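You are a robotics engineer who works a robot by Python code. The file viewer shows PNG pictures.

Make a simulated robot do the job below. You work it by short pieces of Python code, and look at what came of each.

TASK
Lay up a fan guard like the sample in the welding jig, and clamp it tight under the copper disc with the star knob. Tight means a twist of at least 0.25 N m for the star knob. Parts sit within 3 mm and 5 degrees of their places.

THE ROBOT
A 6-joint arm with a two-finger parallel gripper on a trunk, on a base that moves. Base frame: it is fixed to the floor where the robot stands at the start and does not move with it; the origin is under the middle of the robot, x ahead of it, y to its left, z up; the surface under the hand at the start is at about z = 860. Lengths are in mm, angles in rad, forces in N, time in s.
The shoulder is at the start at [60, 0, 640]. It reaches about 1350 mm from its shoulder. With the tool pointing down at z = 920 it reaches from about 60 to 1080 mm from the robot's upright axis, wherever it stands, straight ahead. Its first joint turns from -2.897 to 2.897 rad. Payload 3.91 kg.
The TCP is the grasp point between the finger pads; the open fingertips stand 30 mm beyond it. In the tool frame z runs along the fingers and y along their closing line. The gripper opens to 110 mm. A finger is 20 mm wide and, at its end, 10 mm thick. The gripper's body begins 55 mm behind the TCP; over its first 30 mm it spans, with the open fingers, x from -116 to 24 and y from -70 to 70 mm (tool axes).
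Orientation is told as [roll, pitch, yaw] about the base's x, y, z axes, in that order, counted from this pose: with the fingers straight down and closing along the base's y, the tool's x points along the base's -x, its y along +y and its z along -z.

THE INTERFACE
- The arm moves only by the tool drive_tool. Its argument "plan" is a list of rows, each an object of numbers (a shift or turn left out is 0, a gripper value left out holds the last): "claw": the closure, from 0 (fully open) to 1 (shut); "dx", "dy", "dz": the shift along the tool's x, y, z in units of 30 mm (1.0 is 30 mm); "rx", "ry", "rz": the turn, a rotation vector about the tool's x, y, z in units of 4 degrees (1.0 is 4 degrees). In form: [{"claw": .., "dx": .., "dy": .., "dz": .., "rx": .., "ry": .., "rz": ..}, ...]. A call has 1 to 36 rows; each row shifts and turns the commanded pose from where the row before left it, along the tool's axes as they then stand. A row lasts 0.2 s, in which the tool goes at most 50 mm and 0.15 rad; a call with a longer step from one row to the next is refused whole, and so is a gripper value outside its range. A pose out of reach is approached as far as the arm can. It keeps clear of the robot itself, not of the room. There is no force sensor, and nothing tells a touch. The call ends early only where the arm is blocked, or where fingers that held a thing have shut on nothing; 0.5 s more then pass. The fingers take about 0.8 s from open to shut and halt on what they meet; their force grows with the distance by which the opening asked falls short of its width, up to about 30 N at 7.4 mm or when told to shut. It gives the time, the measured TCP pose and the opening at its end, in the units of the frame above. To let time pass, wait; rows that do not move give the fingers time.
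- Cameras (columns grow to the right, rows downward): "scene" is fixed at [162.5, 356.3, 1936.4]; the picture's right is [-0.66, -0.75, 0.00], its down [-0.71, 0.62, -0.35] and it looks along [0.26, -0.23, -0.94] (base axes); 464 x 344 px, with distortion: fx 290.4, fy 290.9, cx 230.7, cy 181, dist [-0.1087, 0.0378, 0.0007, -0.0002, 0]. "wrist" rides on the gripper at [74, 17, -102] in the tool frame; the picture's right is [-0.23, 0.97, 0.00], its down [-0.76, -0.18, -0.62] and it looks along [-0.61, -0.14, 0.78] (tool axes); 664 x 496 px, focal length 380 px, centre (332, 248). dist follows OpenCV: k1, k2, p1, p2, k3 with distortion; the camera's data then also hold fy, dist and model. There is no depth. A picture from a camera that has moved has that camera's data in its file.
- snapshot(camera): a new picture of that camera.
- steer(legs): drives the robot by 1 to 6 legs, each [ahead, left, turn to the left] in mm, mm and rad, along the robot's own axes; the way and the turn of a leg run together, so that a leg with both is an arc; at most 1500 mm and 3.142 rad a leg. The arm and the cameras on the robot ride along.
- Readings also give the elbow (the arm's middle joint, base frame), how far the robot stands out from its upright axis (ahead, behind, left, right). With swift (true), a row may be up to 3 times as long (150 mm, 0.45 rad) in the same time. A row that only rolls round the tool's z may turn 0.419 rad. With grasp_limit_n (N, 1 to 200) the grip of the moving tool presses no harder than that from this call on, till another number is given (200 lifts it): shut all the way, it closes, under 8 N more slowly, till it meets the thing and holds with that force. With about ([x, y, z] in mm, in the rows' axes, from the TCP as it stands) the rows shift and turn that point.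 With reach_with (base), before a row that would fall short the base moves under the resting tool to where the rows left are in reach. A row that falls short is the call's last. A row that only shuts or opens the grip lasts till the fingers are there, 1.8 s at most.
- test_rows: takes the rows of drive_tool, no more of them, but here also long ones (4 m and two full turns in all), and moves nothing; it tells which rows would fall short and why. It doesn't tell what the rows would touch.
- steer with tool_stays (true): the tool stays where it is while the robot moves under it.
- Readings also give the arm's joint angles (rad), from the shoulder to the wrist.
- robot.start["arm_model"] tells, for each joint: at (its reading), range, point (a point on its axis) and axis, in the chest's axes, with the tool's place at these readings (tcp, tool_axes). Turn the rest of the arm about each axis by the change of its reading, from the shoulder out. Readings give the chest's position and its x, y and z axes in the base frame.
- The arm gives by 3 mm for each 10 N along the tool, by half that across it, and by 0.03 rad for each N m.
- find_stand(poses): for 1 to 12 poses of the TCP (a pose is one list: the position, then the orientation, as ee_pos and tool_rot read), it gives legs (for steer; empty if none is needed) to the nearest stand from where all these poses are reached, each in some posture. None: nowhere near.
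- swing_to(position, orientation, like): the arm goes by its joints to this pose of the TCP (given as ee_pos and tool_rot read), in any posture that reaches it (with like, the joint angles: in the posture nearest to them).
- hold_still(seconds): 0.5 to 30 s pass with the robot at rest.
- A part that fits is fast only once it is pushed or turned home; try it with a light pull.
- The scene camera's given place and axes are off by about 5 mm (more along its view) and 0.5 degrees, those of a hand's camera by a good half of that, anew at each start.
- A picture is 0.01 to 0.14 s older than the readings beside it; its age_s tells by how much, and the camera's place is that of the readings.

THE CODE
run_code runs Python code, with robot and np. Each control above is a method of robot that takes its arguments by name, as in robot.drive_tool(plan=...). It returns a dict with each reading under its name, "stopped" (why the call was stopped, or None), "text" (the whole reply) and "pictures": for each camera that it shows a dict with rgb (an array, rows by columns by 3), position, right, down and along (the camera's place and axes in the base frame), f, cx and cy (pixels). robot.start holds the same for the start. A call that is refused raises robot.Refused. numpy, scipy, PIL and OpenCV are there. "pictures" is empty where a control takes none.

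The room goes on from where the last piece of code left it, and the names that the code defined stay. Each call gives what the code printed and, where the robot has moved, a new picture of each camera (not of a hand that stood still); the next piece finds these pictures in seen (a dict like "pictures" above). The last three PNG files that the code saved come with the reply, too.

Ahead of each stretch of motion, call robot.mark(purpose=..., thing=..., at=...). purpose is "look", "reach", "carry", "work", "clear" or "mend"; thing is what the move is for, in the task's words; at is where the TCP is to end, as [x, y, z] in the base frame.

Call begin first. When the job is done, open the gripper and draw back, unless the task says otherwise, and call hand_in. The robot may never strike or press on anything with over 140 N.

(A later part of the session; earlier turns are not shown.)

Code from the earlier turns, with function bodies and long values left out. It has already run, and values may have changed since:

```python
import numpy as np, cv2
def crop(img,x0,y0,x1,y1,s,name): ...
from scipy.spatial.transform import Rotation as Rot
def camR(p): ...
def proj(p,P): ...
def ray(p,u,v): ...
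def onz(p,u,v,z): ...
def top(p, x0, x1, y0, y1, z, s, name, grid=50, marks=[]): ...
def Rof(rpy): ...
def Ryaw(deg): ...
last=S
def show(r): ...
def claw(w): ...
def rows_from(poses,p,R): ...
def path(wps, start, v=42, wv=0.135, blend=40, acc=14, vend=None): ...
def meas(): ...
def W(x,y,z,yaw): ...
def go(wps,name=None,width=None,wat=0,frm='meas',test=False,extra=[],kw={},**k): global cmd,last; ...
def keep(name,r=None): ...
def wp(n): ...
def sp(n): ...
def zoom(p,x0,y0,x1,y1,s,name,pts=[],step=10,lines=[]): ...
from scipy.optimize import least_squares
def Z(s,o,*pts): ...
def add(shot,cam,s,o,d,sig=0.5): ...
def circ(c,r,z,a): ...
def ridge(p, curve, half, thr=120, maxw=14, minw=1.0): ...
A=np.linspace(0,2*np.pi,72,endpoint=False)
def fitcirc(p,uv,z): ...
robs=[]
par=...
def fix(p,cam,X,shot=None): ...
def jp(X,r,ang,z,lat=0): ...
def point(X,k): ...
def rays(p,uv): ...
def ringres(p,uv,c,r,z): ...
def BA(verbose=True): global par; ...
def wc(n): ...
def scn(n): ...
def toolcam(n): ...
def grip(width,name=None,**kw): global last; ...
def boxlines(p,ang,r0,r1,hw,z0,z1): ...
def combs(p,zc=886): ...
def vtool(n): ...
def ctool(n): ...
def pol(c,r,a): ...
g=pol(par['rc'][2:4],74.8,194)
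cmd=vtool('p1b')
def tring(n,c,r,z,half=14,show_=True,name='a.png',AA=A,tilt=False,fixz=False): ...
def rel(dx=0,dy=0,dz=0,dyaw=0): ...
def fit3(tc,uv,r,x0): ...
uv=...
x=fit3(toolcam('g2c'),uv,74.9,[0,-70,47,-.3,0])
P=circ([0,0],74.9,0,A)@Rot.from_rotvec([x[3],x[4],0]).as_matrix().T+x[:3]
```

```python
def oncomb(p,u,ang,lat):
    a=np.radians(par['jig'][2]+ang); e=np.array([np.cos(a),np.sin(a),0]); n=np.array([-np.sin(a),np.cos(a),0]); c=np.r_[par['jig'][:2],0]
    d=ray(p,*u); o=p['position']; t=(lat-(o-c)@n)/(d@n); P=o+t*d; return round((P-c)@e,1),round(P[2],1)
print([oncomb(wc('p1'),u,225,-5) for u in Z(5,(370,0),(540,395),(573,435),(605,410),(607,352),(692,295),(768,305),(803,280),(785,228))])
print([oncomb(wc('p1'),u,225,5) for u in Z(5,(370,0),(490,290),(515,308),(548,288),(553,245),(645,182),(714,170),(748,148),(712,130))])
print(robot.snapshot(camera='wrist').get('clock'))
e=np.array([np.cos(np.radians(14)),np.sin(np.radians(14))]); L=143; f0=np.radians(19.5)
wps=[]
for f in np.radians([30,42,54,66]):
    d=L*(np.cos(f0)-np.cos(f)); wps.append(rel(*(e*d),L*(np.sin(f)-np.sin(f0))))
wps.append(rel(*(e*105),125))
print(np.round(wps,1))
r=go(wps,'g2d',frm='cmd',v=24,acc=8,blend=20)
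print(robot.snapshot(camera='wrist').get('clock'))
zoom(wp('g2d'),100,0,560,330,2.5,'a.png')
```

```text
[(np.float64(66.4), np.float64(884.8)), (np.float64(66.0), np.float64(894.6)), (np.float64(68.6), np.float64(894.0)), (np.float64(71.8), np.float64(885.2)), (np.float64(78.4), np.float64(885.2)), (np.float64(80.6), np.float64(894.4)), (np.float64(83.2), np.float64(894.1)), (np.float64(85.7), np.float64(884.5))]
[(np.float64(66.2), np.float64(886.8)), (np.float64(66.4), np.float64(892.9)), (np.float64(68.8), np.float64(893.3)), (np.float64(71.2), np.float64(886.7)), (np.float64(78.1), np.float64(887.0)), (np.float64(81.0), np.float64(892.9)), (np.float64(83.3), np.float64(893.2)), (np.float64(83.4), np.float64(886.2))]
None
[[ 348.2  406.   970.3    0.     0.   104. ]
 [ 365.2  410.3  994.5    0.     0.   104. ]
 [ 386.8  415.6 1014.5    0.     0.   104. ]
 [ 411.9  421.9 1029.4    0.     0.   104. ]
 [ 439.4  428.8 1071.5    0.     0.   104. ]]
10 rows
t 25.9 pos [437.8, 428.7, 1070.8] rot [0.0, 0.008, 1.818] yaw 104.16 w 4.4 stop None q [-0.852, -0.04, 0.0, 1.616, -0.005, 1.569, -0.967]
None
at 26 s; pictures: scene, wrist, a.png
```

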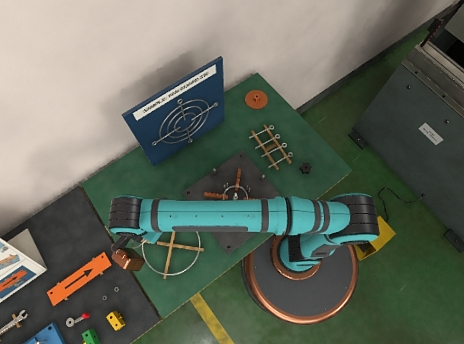

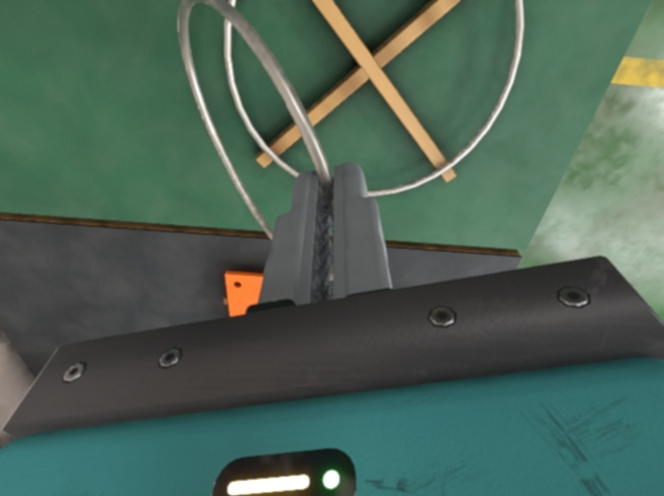

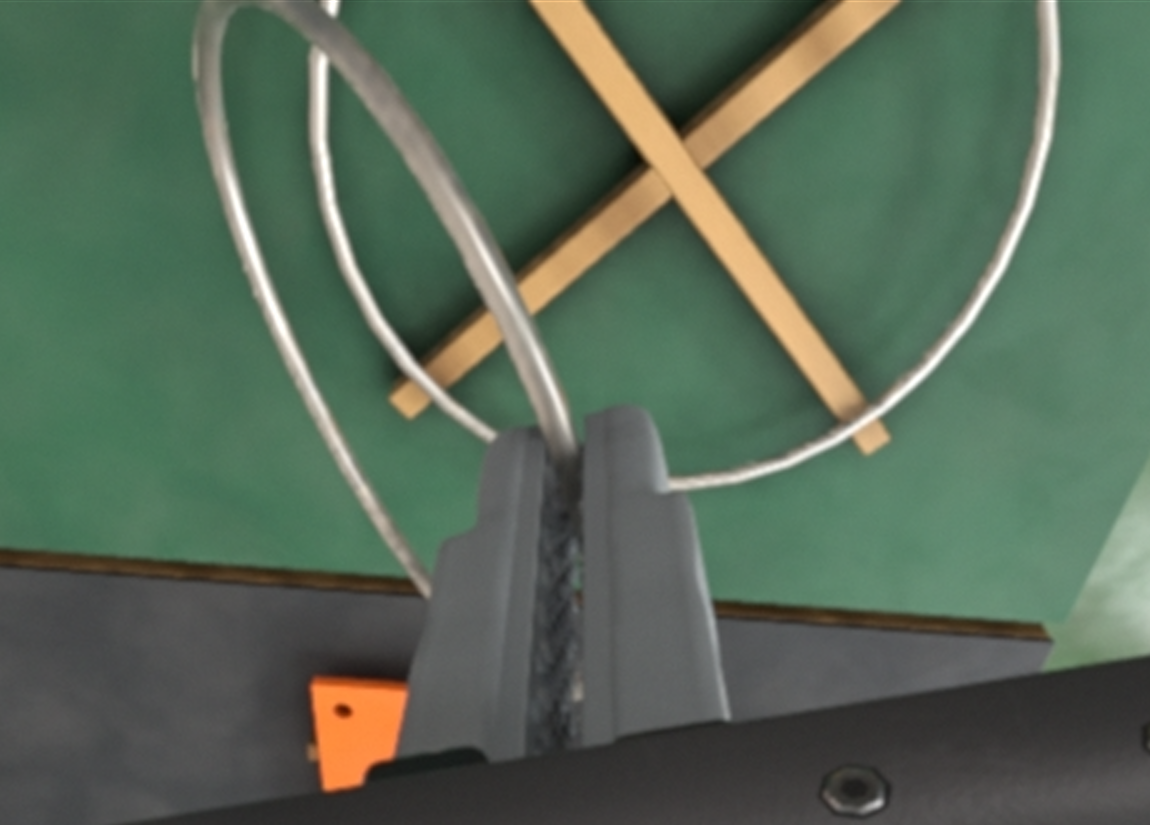

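```python
# hanging ring: x=[px,py,pz (top of wire), phi (tilt), beta (about tool y), gamma (about tool z)]
def hring(x,r,a):
    P=np.c_[r*np.sin(a),-r+r*np.cos(a),0*a]
    Rr=(Rot.from_rotvec([0,0,x[5]])*Rot.from_rotvec([0,x[4],0])*Rot.from_rotvec([-x[3],0,0])).as_matrix()
    return P@Rr.T+x[:3]
AD=np.linspace(0,2*np.pi,1441)
def cdist(C,uv):
    out=[]
    for q in uv[:,:2]:
        i=min(np.linalg.norm(C-q,axis=1).argmin(),len(C)-2); t=C[i+1]-C[i]; t=t/np.linalg.norm(t); e=q-C[i]; out.append(e[0]*t[1]-e[1]*t[0])
    return np.array(out)
def hfit(tc,uv,r,phi0,name='a.png'):
    f=lambda x:np.r_[cdist(proj(tc,hring(x,r,AD)),uv)/.6,x[0]/3,(x[1]-.3)/.5,(x[2]-23)/4,x[4]/.1,x[5]/.03]
    s=least_squares(f,[0,0,23,np.radians(phi0),0,0],x_scale=[1,1,1,.01,.01,.01],loss='soft_l1'); x=s.x
    P=hring(x,r,AD)
    print('pinch',x[:3].round(2),'phi,beta,gamma',np.degrees(x[3:]).round(2),'rms',np.std(s.fun).round(2),'centre',P[:-1].mean(0).round(1),'far',P[720].round(1))
    if name: zoom(tc,0,0,664,360,2,name,pts=uv[:,:2],lines=[proj(tc,P[::10])])
    return x
uv=np.array(Z(2.5,(100,0),(562,440),(535,365),(500,290),(450,200),(400,125),(345,58),(290,8),(208,50),(212,130),(235,215),(272,320),(320,420),(370,505),(415,575)))
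hx=hfit(toolcam('g2d'),uv,74.9,55)
print(np.abs(seen['wrist']['rgb'].astype(float)-wp('g2d')['rgb']).mean())
zoom((seen['wrist']['rgb'].astype(float)-wp('g2d')['rgb'])*.5+128,0,0,664,360,1.5,'b.png')
```

```text
pinch [-1.22  0.19 23.39] phi,beta,gamma [54.85 -1.84 -0.62] rms 0.51 centre [ -3.6 -42.9  84.6] far [ -6.1 -86.  145.8]
4.921338580126959
at 26 s; pictures: a.png, b.png
```

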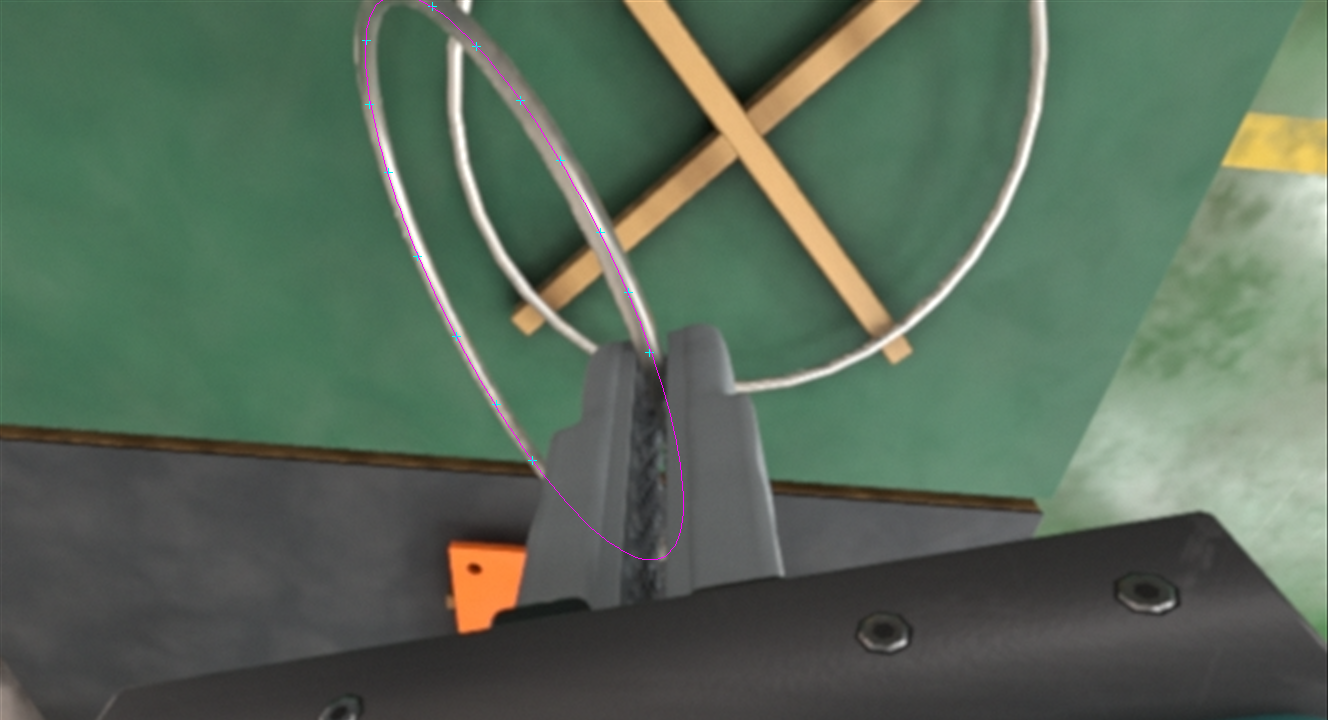

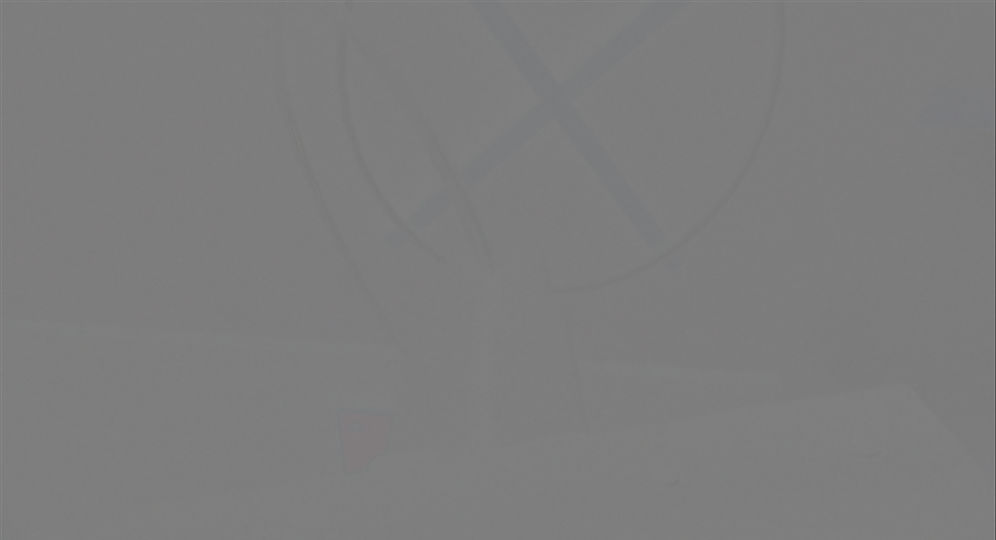

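```python
def laypose(x,r,phi,yaw,comb,phi0,roll=2.2):
    y=x.copy(); y[3]=np.radians(phi); y[2]+=roll*np.radians(phi0-phi)
    Rw=Ryaw(yaw); flat=x.copy(); flat[3]=0
    F=hring(flat,r,AD)@Rw.T; F=F-F[:-1].mean(0)
    az=np.degrees(np.arctan2(F[:,1],F[:,0])); i=np.abs((az-(par['jig'][2]+comb)+180)%360-180).argmin()
    P=hring(y,r,AD[i:i+2])@Rw.T; t=P[1]-P[0]; sl=abs(t[2])/np.hypot(*t[:2])
    G=jp(par,r,comb,par['seat'][0]-2+5*sl)
    return W(*(G-P[0]),yaw)
for ph in (55,40,20,0): print(np.round(laypose(hx,74.9,ph,110,45,55),1))
h=laypose(hx,74.9,55,110,45,55); h[2]+=22
r=go([W(h[0]+10,h[1]+60,1072,109),h],'p2a',frm='cmd',v=36,acc=7)
zoom(wp('p2a'),100,0,560,330,2.5,'a.png',lines=[proj(toolcam('p2a'),hring(hx,74.9,AD[::10]))]+combs(wc('p2a')))
```

```text
[ 376.9  119.6 1031.3    0.     0.   110. ]
[ 350.5  110.5 1006.     0.     0.   110. ]
[326.4 102.9 962.6   0.    0.  110. ]
[317.6 101.3 913.1   0.    0.  110. ]
14 rows
t 29.3 pos [376.5, 119.9, 1052.1] rot [-0.004, 0.005, 1.922] yaw 110.12 w 4.4 stop None q [-0.363, -0.438, 0.0, 1.981, -0.005, 1.593, -1.56]
at 29 s; pictures: scene, wrist, a.png
```

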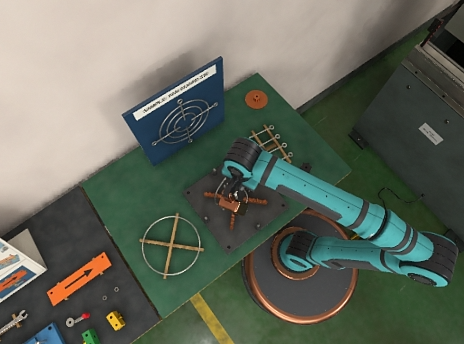

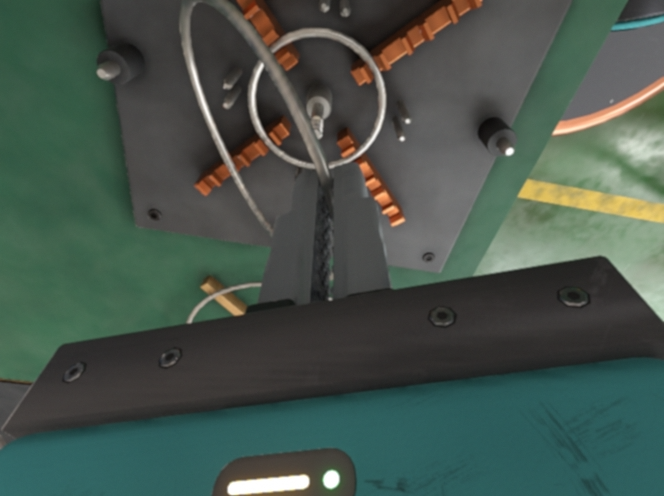

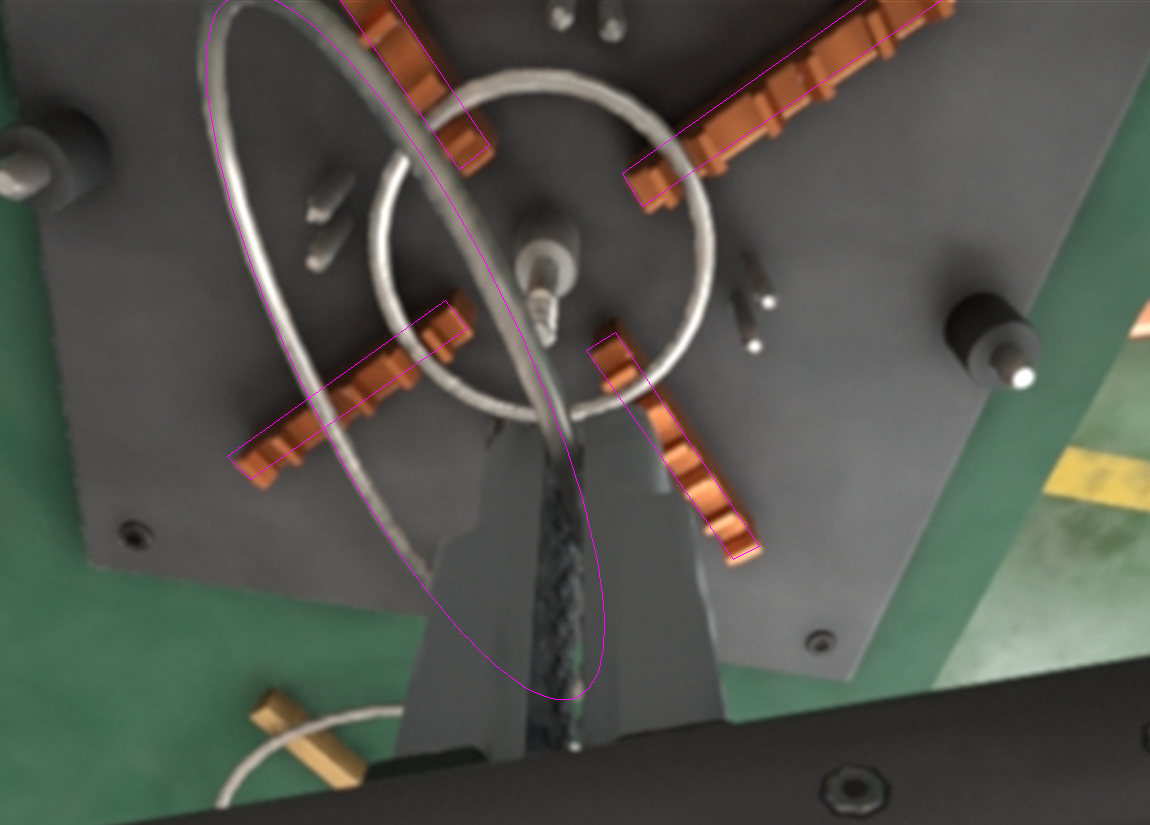

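```python
add('p2a','wrist',2.5,(100,0),{('post',0):(11,181),('post',2):(1023,377),('pin',0,-1):(315,214),('pin',0,1):(316,263),('pin',2,1):(768,301),('pin',2,-1):(754,345),('pin',3,1):(562,20),('pin',3,-1):(612,31),('collar',):(546,268),('screw',0):(135,535),('screw',1):(820,642)})
BA(False); print(vtool('p2a').round(2),cmd,par['jig'],par['seat'],par['wt'],par['wr'])
uv=np.array(Z(2.5,(100,0),(562,440),(535,365),(501,290),(452,200),(402,125),(348,58),(292,8),(213,50),(219,130),(241,215),(280,320),(327,420),(376,505),(421,572)))
hx=hfit(toolcam('p2a'),uv,74.9,55,name='b.png'); ph0=np.degrees(hx[3])
cmd=vtool('p2a')
wps=[laypose(hx,74.9,ph,110,45,ph0) for ph in np.r_[ph0,np.linspace(ph0-4,14,7)]]
print(np.round(wps,1))
r=go(wps,'p2b',frm='cmd',v=12,acc=5,blend=4)
y=hx.copy(); y[3]=np.radians(14); y[2]+=1.6
zoom(wp('p2b'),0,0,664,360,2,'a.png',lines=[proj(toolcam('p2b'),hring(y,74.9,AD[::10]))])
```

```text
[ 376.94  118.26 1052.13   -0.14    0.27  110.07] [ 376.91949356  119.57220379 1053.34530602    0.            0.          110.        ] [386.96063519 128.74113233  -4.07870109] [890.4009004] [ 2.44177173  0.9689045  -1.04925765] [-0.0038673   0.0097743   0.00047557]
pinch [-1.34  0.12 24.53] phi,beta,gamma [55.41 -1.62 -0.68] rms 0.43 centre [ -3.6 -42.4  86.2] far [ -5.8 -84.9 147.8]
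[[ 377.4  120.1 1033.3    0.     0.   110. ]
 [ 369.7  117.4 1027.3    0.     0.   110. ]
 [ 358.6  113.5 1016.9    0.     0.   110. ]
 [ 348.5  110.1 1005.3    0.     0.   110. ]
 [ 339.8  107.1  992.6    0.     0.   110. ]
 [ 332.3  104.7  978.9    0.     0.   110. ]
 [ 326.3  102.9  964.5    0.     0.   110. ]
 [ 321.8  101.7  949.4    0.     0.   110. ]]
13 rows
t 32.2 pos [320.3, 102.3, 951.0] rot [-0.001, -0.002, 1.915] yaw 109.72 w 4.9 stop None q [-0.37, -0.548, 0.0, 2.229, 0.003, 1.459, -1.548]
at 32 s; pictures: scene, wrist, b.png, a.png
```

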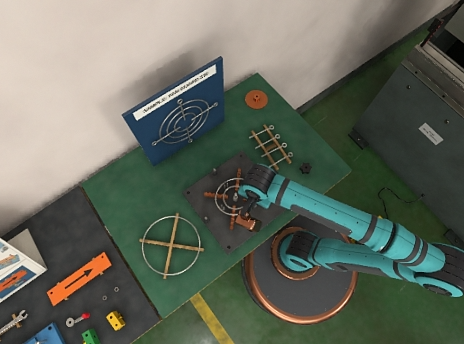

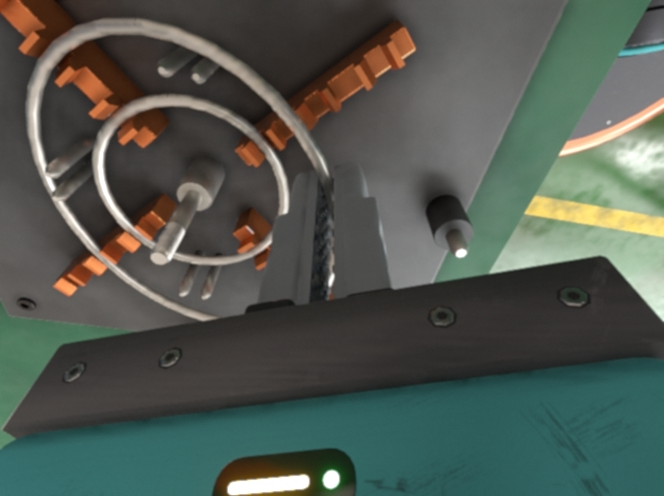

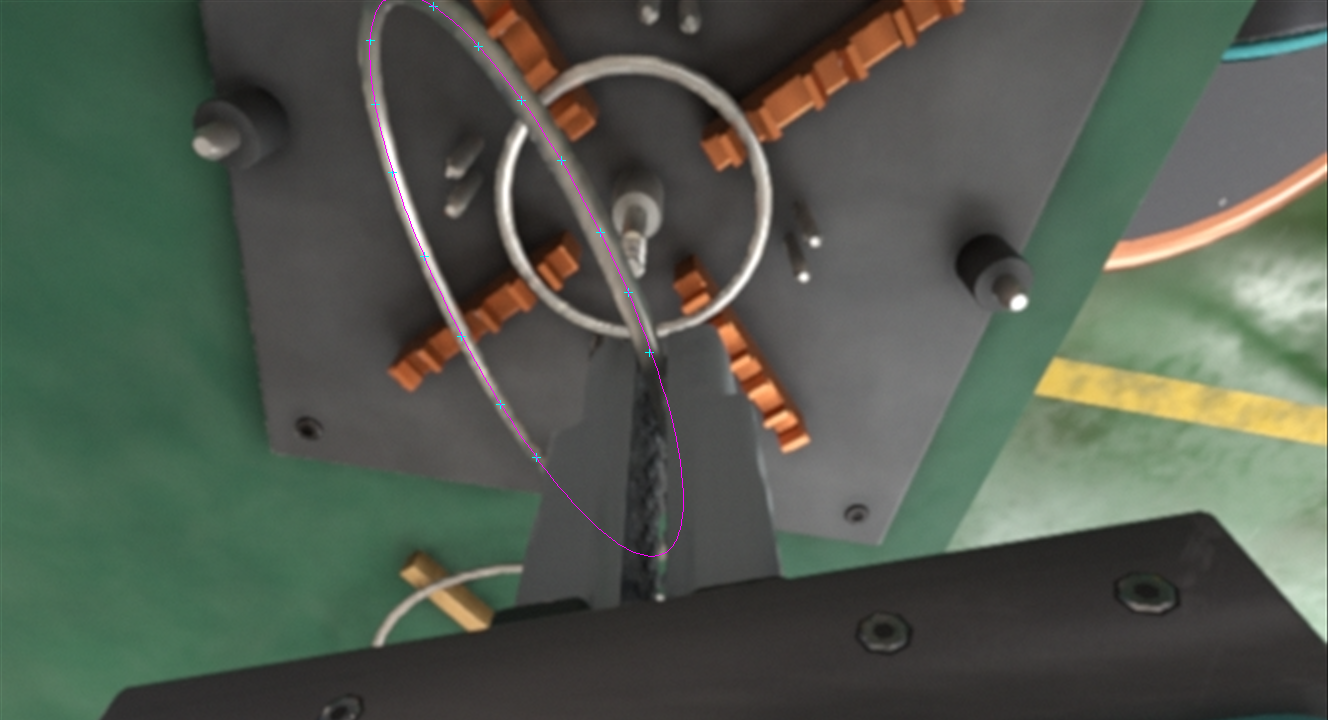

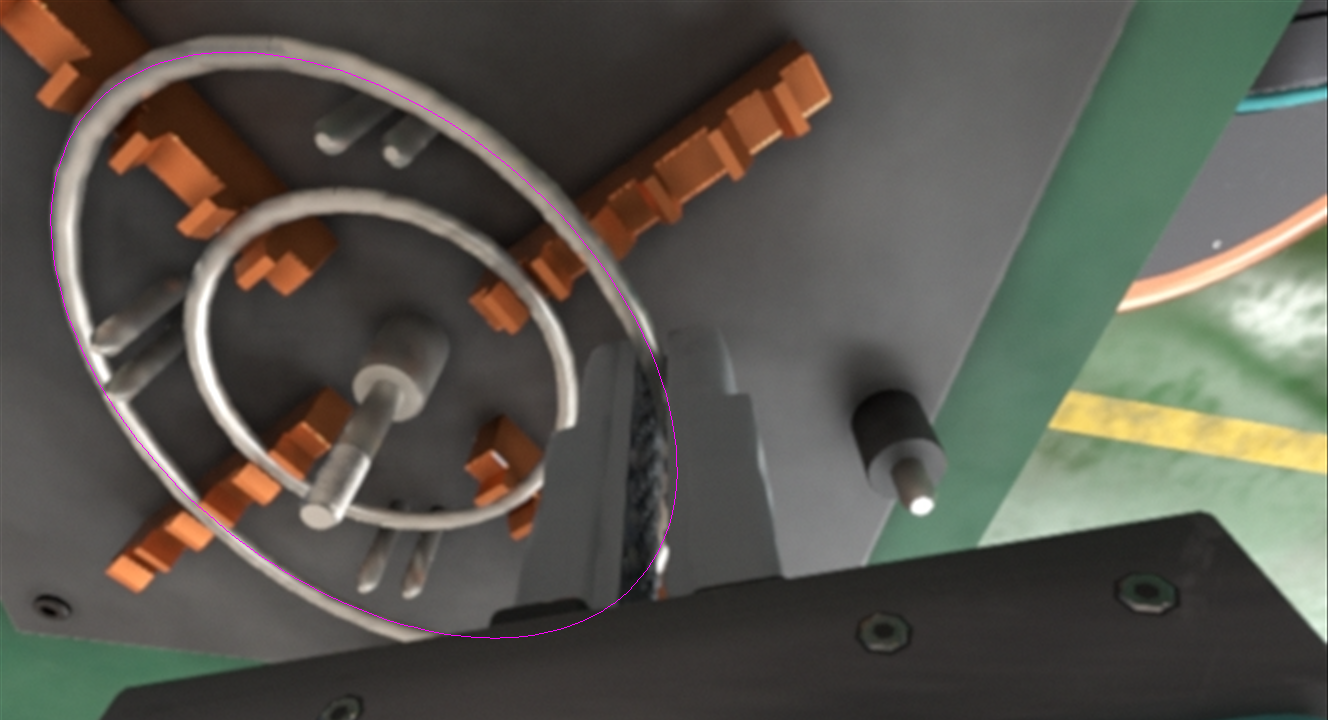

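```python
add('p2b','wrist',2,(0,0),{('post',2):(921,505),('seat',2):(907,465),('stud',):(318,517),('collar',):(386,393),('pin',0,-1):(101,343),('pin',3,1):(326,140),('pin',3,-1):(394,155),('screw',0):(52,608),('pin',1,-1):(366,588),('pin',1,1):(410,594)})
BA(False); print(vtool('p2b').round(2),cmd,par['jig'],par['seat'],par['wt'],par['wr'])
uv=np.array(Z(2,(0,0),(648,350),(620,290),(572,222),(510,164),(440,112),(350,66),(260,50),(170,62),(105,112),(68,190),(68,265),(88,345),(140,436),(200,506),(270,568),(340,607),(400,632)))
hx2=hfit(toolcam('p2b'),uv,74.9,14)
v=vtool('p2b'); Pw=hring(hx2,74.9,AD)@Rof(np.radians(v[3:])).T+v[:3]
d=Pw[:,:2]-par['jig'][:2]; az=np.degrees(np.arctan2(d[:,1],d[:,0]))
for k in range(4):
    i=np.abs((az-(par['jig'][2]+45+90*k)+180)%360-180).argmin(); print(k,np.linalg.norm(d[i]).round(1),Pw[i,2].round(1))
y=hx2.copy(); y[4]=0
print(np.round(laypose(y,74.9,0,110,45,14),1))
```

```text
[321.49 101.58 950.15  -0.02  -0.15 109.84] [321.83934482 101.66936073 949.44841544   0.           0.         110.        ] [386.82107985 128.75740997  -4.07877883] [889.74384244] [ 2.46246858  1.04706406 -1.12930683] [-0.00440748  0.00995644  0.00028109]
pinch [-1.03 -0.07 25.32] phi,beta,gamma [14.78 -4.27 -0.25] rms 0.97 centre [ -2.8 -72.5  44.4] far [  -4.5 -144.9   63.4]
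0 74.7 890.0
1 72.7 918.4
2 71.6 922.0
3 75.1 893.9
[316.9 101.8 913.6   0.    0.  110. ]
at 32 s; pictures: a.png
```

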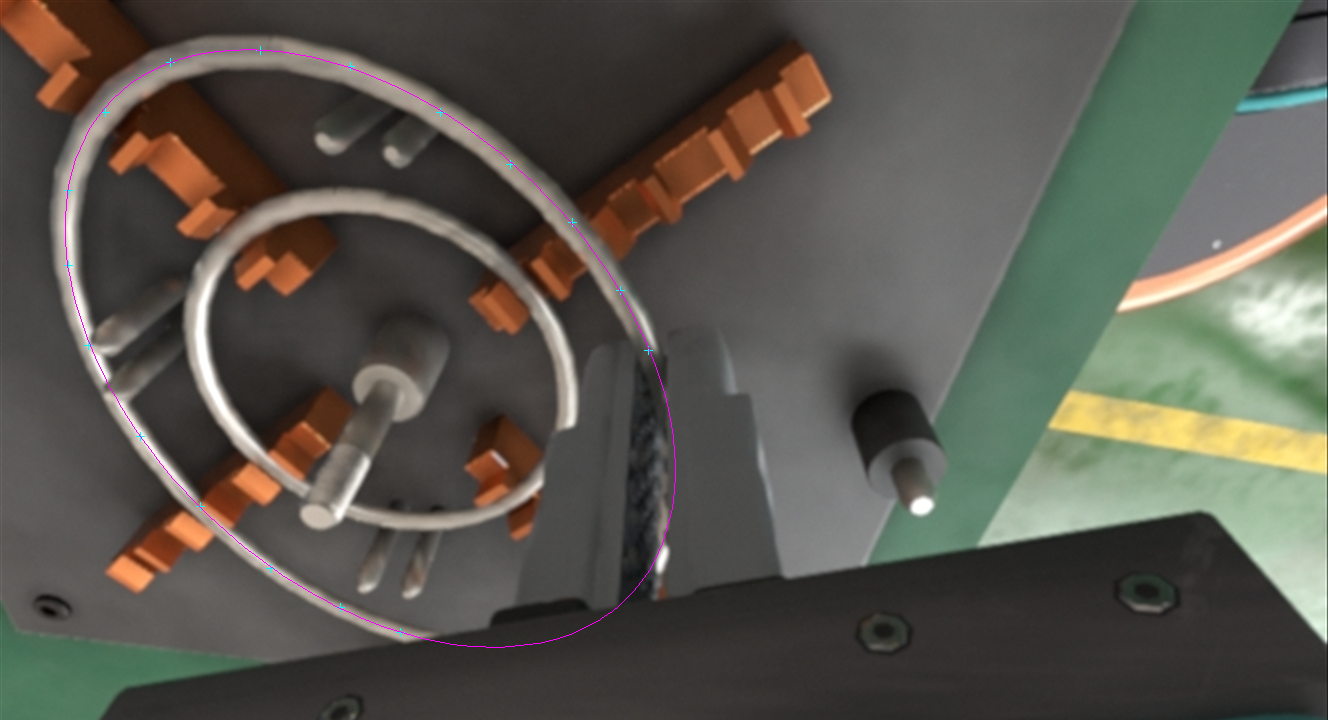

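```python
cmd=vtool('p2b')
r=go([W(318.1,101.9,931,110),W(316.9,101.8,913.8,110)],frm='cmd',v=12,acc=6,vend=4,blend=8)
robot.mark(purpose='clear',thing='middle ring',at=[317,102,975])
grip(15,'p2c')
zoom(wp('p2c'),0,0,664,360,2,'a.png',lines=[proj(wc('p2c'),circ(par['jig'],rr,888,AD[::10])) for rr in (44.9,74.9)]+combs(wc('p2c')))
```

```text
6 rows
t 34.3 pos [317.3, 104.0, 914.6] rot [0.0, 0.002, 1.919] yaw 109.95 w 4.9 stop None q [-0.386, -0.55, 0.0, 2.295, -0.003, 1.396, -1.532]
t 34.8 pos [315.7, 104.5, 914.4] rot [0.0, 0.002, 1.919] yaw 109.95 w 14.4 stop None q [-0.387, -0.55, 0.0, 2.295, -0.003, 1.396, -1.531]
at 35 s; pictures: scene, wrist, a.png
```

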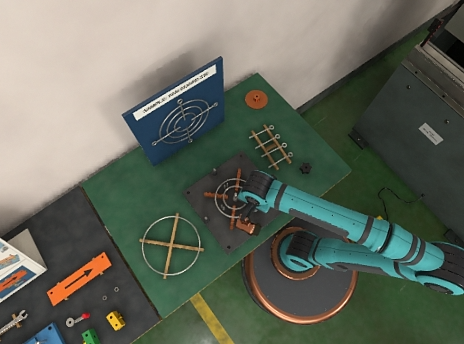

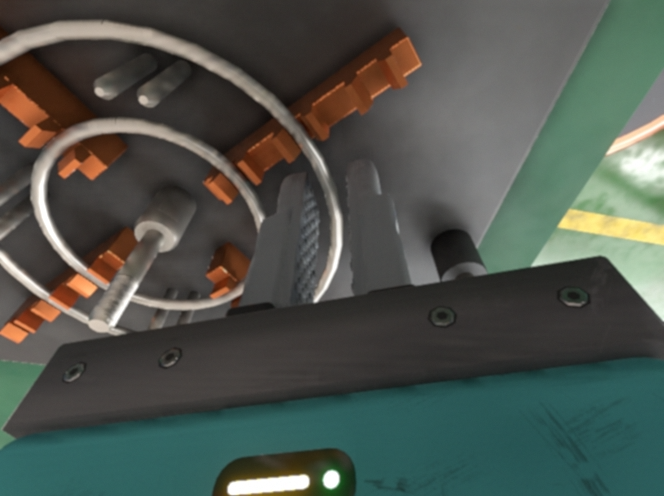

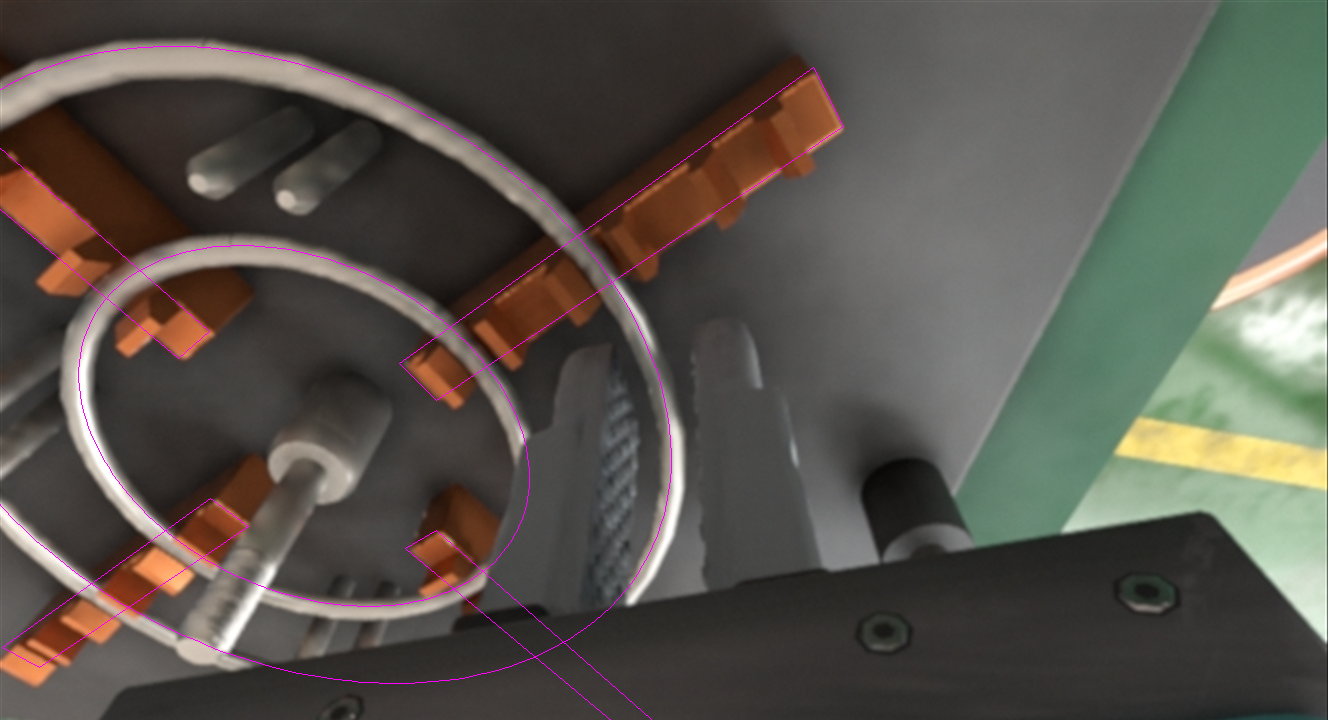

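```python
def onside(p,u,c,az,lat):
    a=np.radians(az); e=np.array([np.cos(a),np.sin(a),0]); n=np.array([-np.sin(a),np.cos(a),0]); c=np.r_[c[:2],0]
    d=ray(p,*u); o=p['position']; t=(lat-(o-c)@n)/(d@n); P=o+t*d; return P.round(1)
a1=onz(wc('g1'),200,70.5,872); a2=onz(wc('g1'),300,151,872); az=np.degrees(np.arctan2(*(a1-a2)[1::-1])); print(az,par['rz'])
print([onside(wc('g1'),u,a1,az,0) for u in Z(2,(0,0),(400,112),(600,272))])
zoom(wp('g1'),60,0,340,200,4,'b.png',pts=Z(2,(0,0),(400,112),(600,272),(400,141),(600,302)))
g=pol(par['rc'][4:6],104.7,200); print(g)
robot.mark(purpose='reach',thing='large ring',at=[*g,893.5])
r=go([W(316.9,102,975,110),W(*g,965,110),W(*g,915,110)],'g3a',frm='cmd',width=18,wat=0.4,blend=30,vend=9)
x,uv=tring('g3a',[0,-105],par['rr'][2],41)
```

```text
-47.983567959307265 [873.6768989]
[array([448.9, 368.9, 862. ]), array([420.6, 400.4, 860.1])]
[311.93164693 385.73072848]
13 rows
t 38.5 pos [310.1, 390.0, 915.1] rot [-0.002, 0.002, 1.919] yaw 109.95 w 17.6 stop None q [-1.004, -0.209, 0.0, 2.063, -0.005, 1.286, -0.915]
ring r 104.9 in tool [   3.77 -105.54   39.98] tilt [-0. -0.] rms 0.44 19
at 38 s; pictures: scene, wrist, b.png, a.png
```

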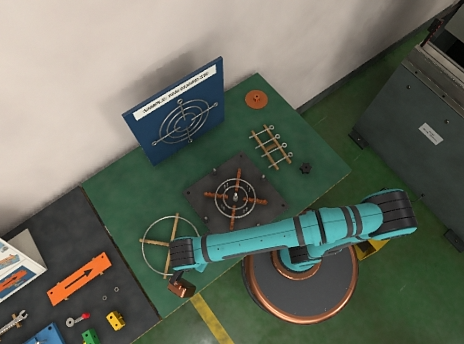

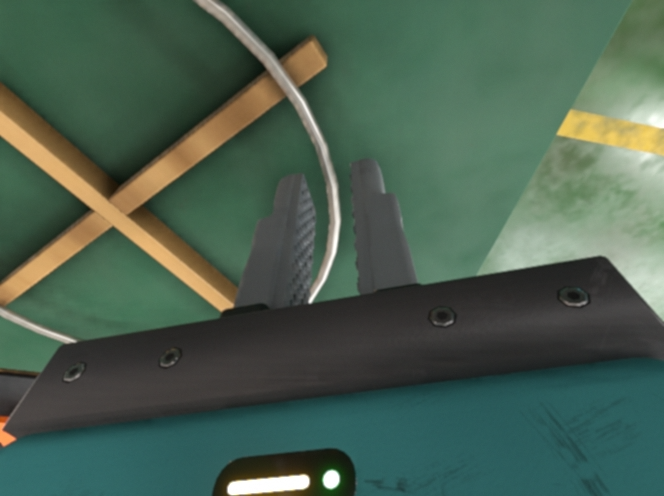

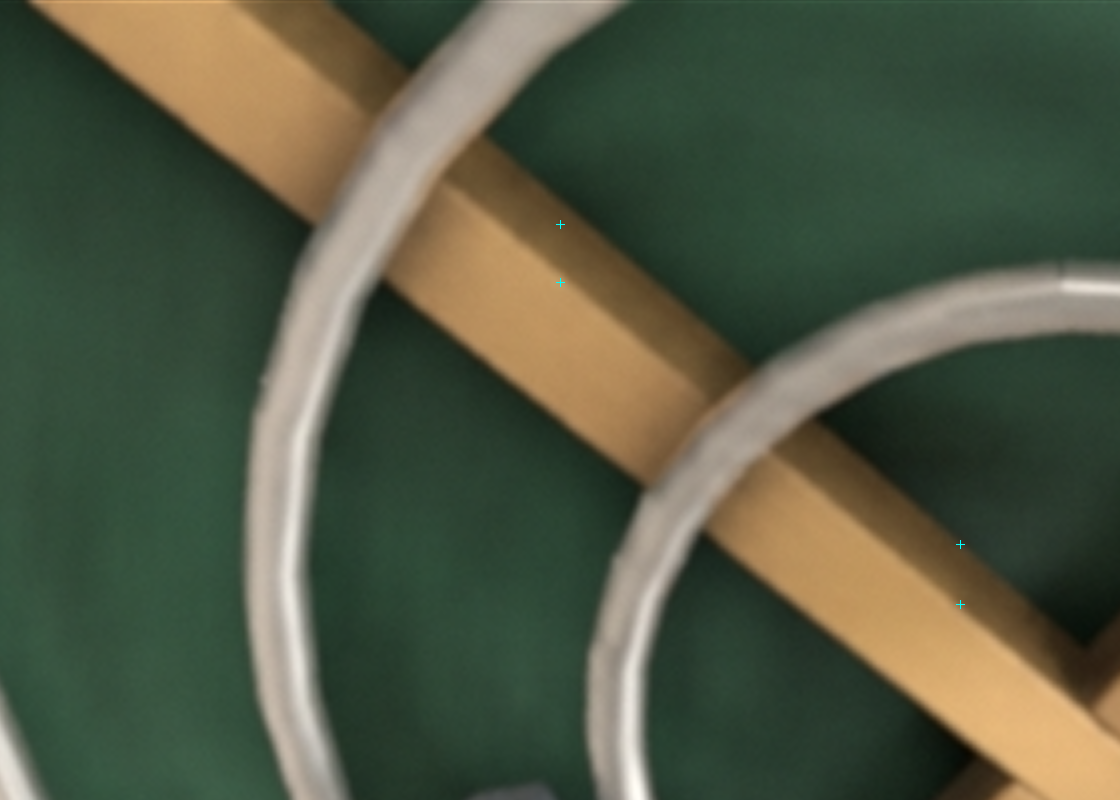

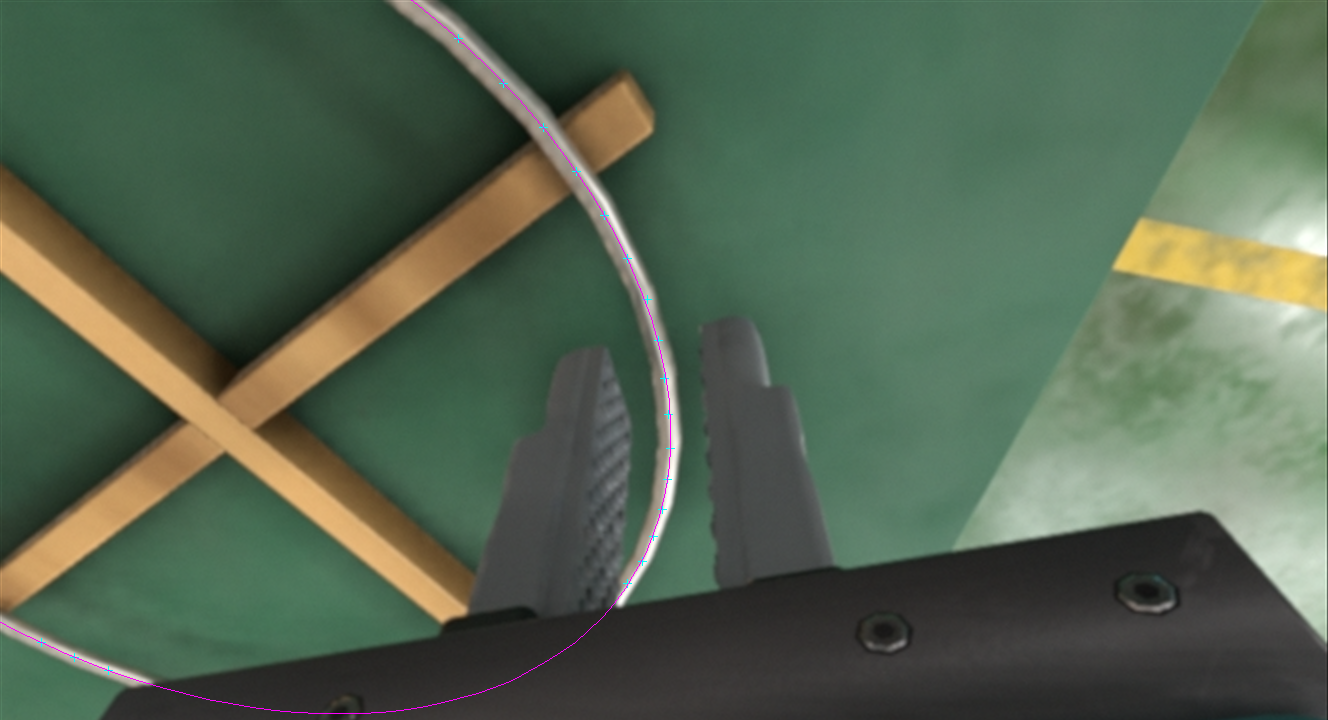

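```python
def relt(tx,ty,tz,dyaw=0):
    d=Ryaw(cmd[5])@np.array([tx,ty,tz]); return W(*(cmd[:3]+d),cmd[5]+dyaw)
cmd=meas()
r=go([relt(3.6,-0.6,10),relt(3.6,-0.6,20.5)],frm='cmd',acc=8,vend=5,blend=5)
grip(0,'g3b')
x,uv=tring('g3b',[0,-105],par['rr'][2],19.5,name='b.png')
assert 3<last['gripper_width']<6.5 and x[2]<22
e=np.array([np.cos(np.radians(20)),np.sin(np.radians(20))]); L=205
cmd=meas(); cmd[3:5]=0
wps=[rel(*(e*L*(1-np.cos(f))),L*np.sin(f)+2.3*f) for f in np.radians([10,22,34,46,58,70])]
h=laypose(np.array([0,0,23,0,0,0.]),104.9,73,115,45,73); print(np.round(h,1))
robot.mark(purpose='carry',thing='large ring',at=[292,84.5,914])
wps+=[W(wps[-1][0]+8,wps[-1][1],1156,110),W(h[0],h[1],1152,115)]
r=go(wps,'p3a',frm='cmd',v=28,acc=7,blend=30)
zoom(wp('p3a'),100,0,560,330,2.5,'a.png',lines=combs(wc('p3a')))
```

```text
4 rows
t 39.6 pos [313.1, 386.4, 893.8] rot [-0.002, 0.002, 1.919] yaw 109.95 w 17.6 stop None q [-0.993, -0.202, 0.0, 2.096, -0.005, 1.248, -0.925]
t 40.1 pos [313.5, 386.3, 893.9] rot [0.004, -0.003, 1.918] yaw 109.89 w 4.5 stop None q [-0.988, -0.202, 0.0, 2.096, 0.003, 1.248, -0.932]
ring r 104.9 in tool [  -2.81 -105.98   26.06] tilt [-0. -0.] rms 0.18 7
Traceback (most recent call last):
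  File "code24", line 8, in <module>
    assert 3<last['gripper_width']<6.5 and x[2]<22
           ^^^^^^^^^^^^^^^^^^^^^^^^^^^^^^^^^^^^^^^
AssertionError
at 40 s; pictures: scene, wrist, b.png
```

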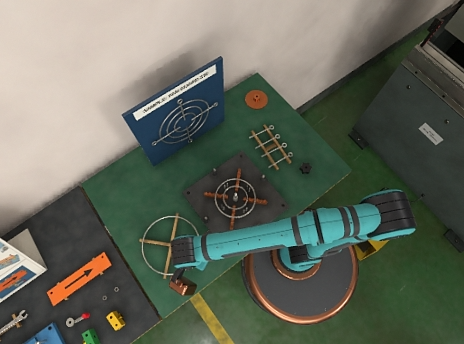

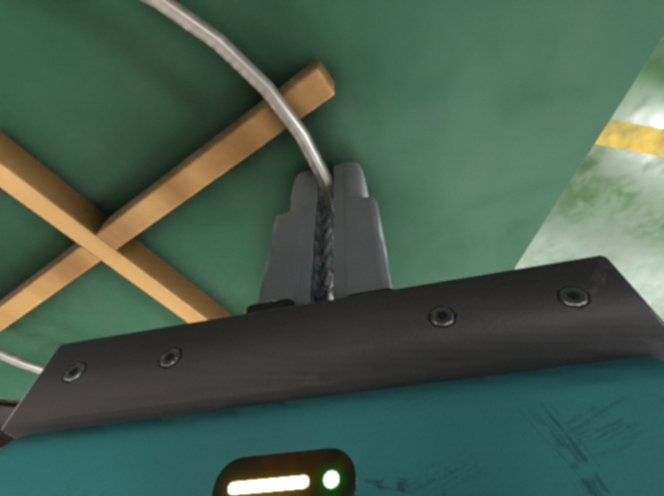

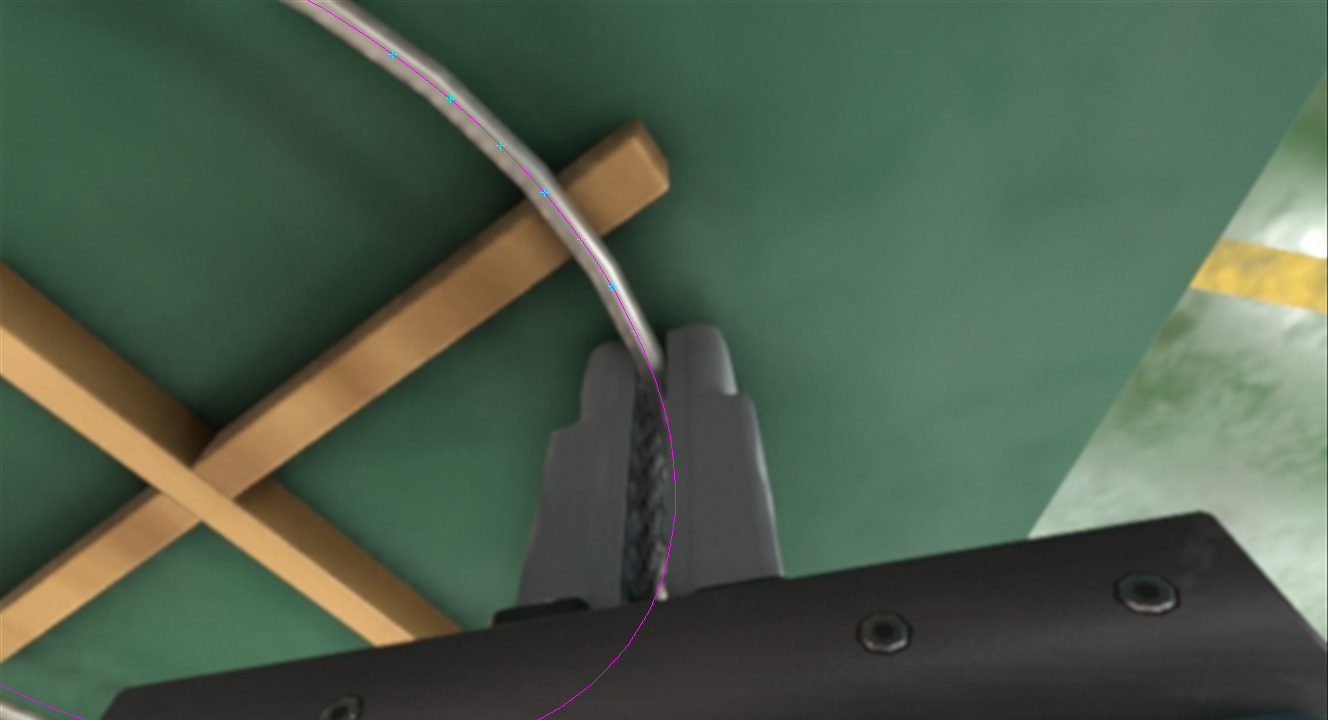

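```python
uv2=np.vstack([uv[:,:2],[[4,357],[20,364],[35,369.5]],Z(2,(0,0),(322,4),(650,358))])
tc=toolcam('g3b'); s=least_squares(lambda x:ringres(tc,uv2,x[:2],104.9,x[2]),[0,-105,20]); print(s.x,s.fun.round(1))
zoom(tc,0,320,100,400,8,'a.png',pts=uv2,lines=[proj(tc,circ(s.x,104.9,s.x[2],AD))])
print(onz(wc('g3b'),96,246.5,871.7),onz(wc('g3a'),110,212.5,871.7),onz(wc('g1'),333,192,871.7), vtool('g3b'))
```

```text
[  -1.01989465 -104.30238093   18.63664507] [-0.6  0.3 -0.1  0.1  0.1 -0.1 -0.5 -0.5  0.2  0.3  0.3  0.5]
[408.64026234 419.62081893 871.7       ] [409.60877044 419.9233974  871.7       ] [409.87194931 419.41560479 871.7       ] [311.79951244 384.99406227 893.88448133   0.17984009  -0.25867688 109.9340199 ]
at 40 s; pictures: a.png
```

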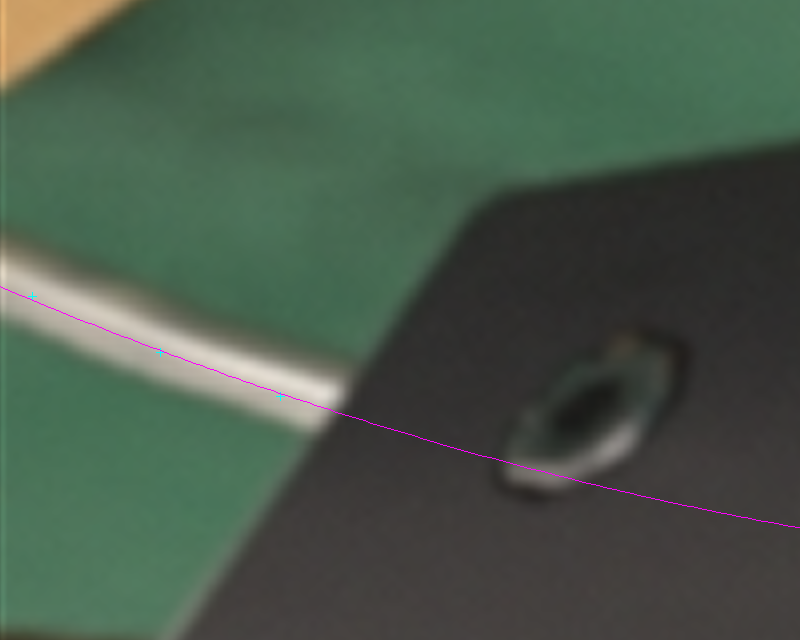

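```python
e=np.array([np.cos(np.radians(20)),np.sin(np.radians(20))]); L=205
cmd=meas(); cmd[3:5]=0
wps=[rel(*(e*L*(1-np.cos(f))),L*np.sin(f)+2.3*f) for f in np.radians([10,22,34,46,58,70])]
h=laypose(np.array([-1,0,22,0,0,0.]),104.9,73,115,45,73); print(np.round(h,1))
robot.mark(purpose='carry',thing='large ring',at=[292,84.5,913])
wps+=[W(wps[-1][0]+8,wps[-1][1],1156,110),W(h[0],h[1],1148,115)]
r=go(wps,'p3a',frm='cmd',v=28,acc=7,blend=30)
zoom(wp('p3a'),100,0,560,330,2.5,'a.png',lines=combs(wc('p3a')))
```

```text
[ 424.2  144.9 1107.9    0.     0.   115. ]
25 rows
t 46.0 pos [426.5, 143.2, 1149.8] rot [0.001, 0.0, 2.013] yaw 115.34 w 4.3 stop None q [-0.374, -0.316, 0.0, 1.719, 0.0, 1.738, -1.639]
at 46 s; pictures: scene, wrist, a.png
```

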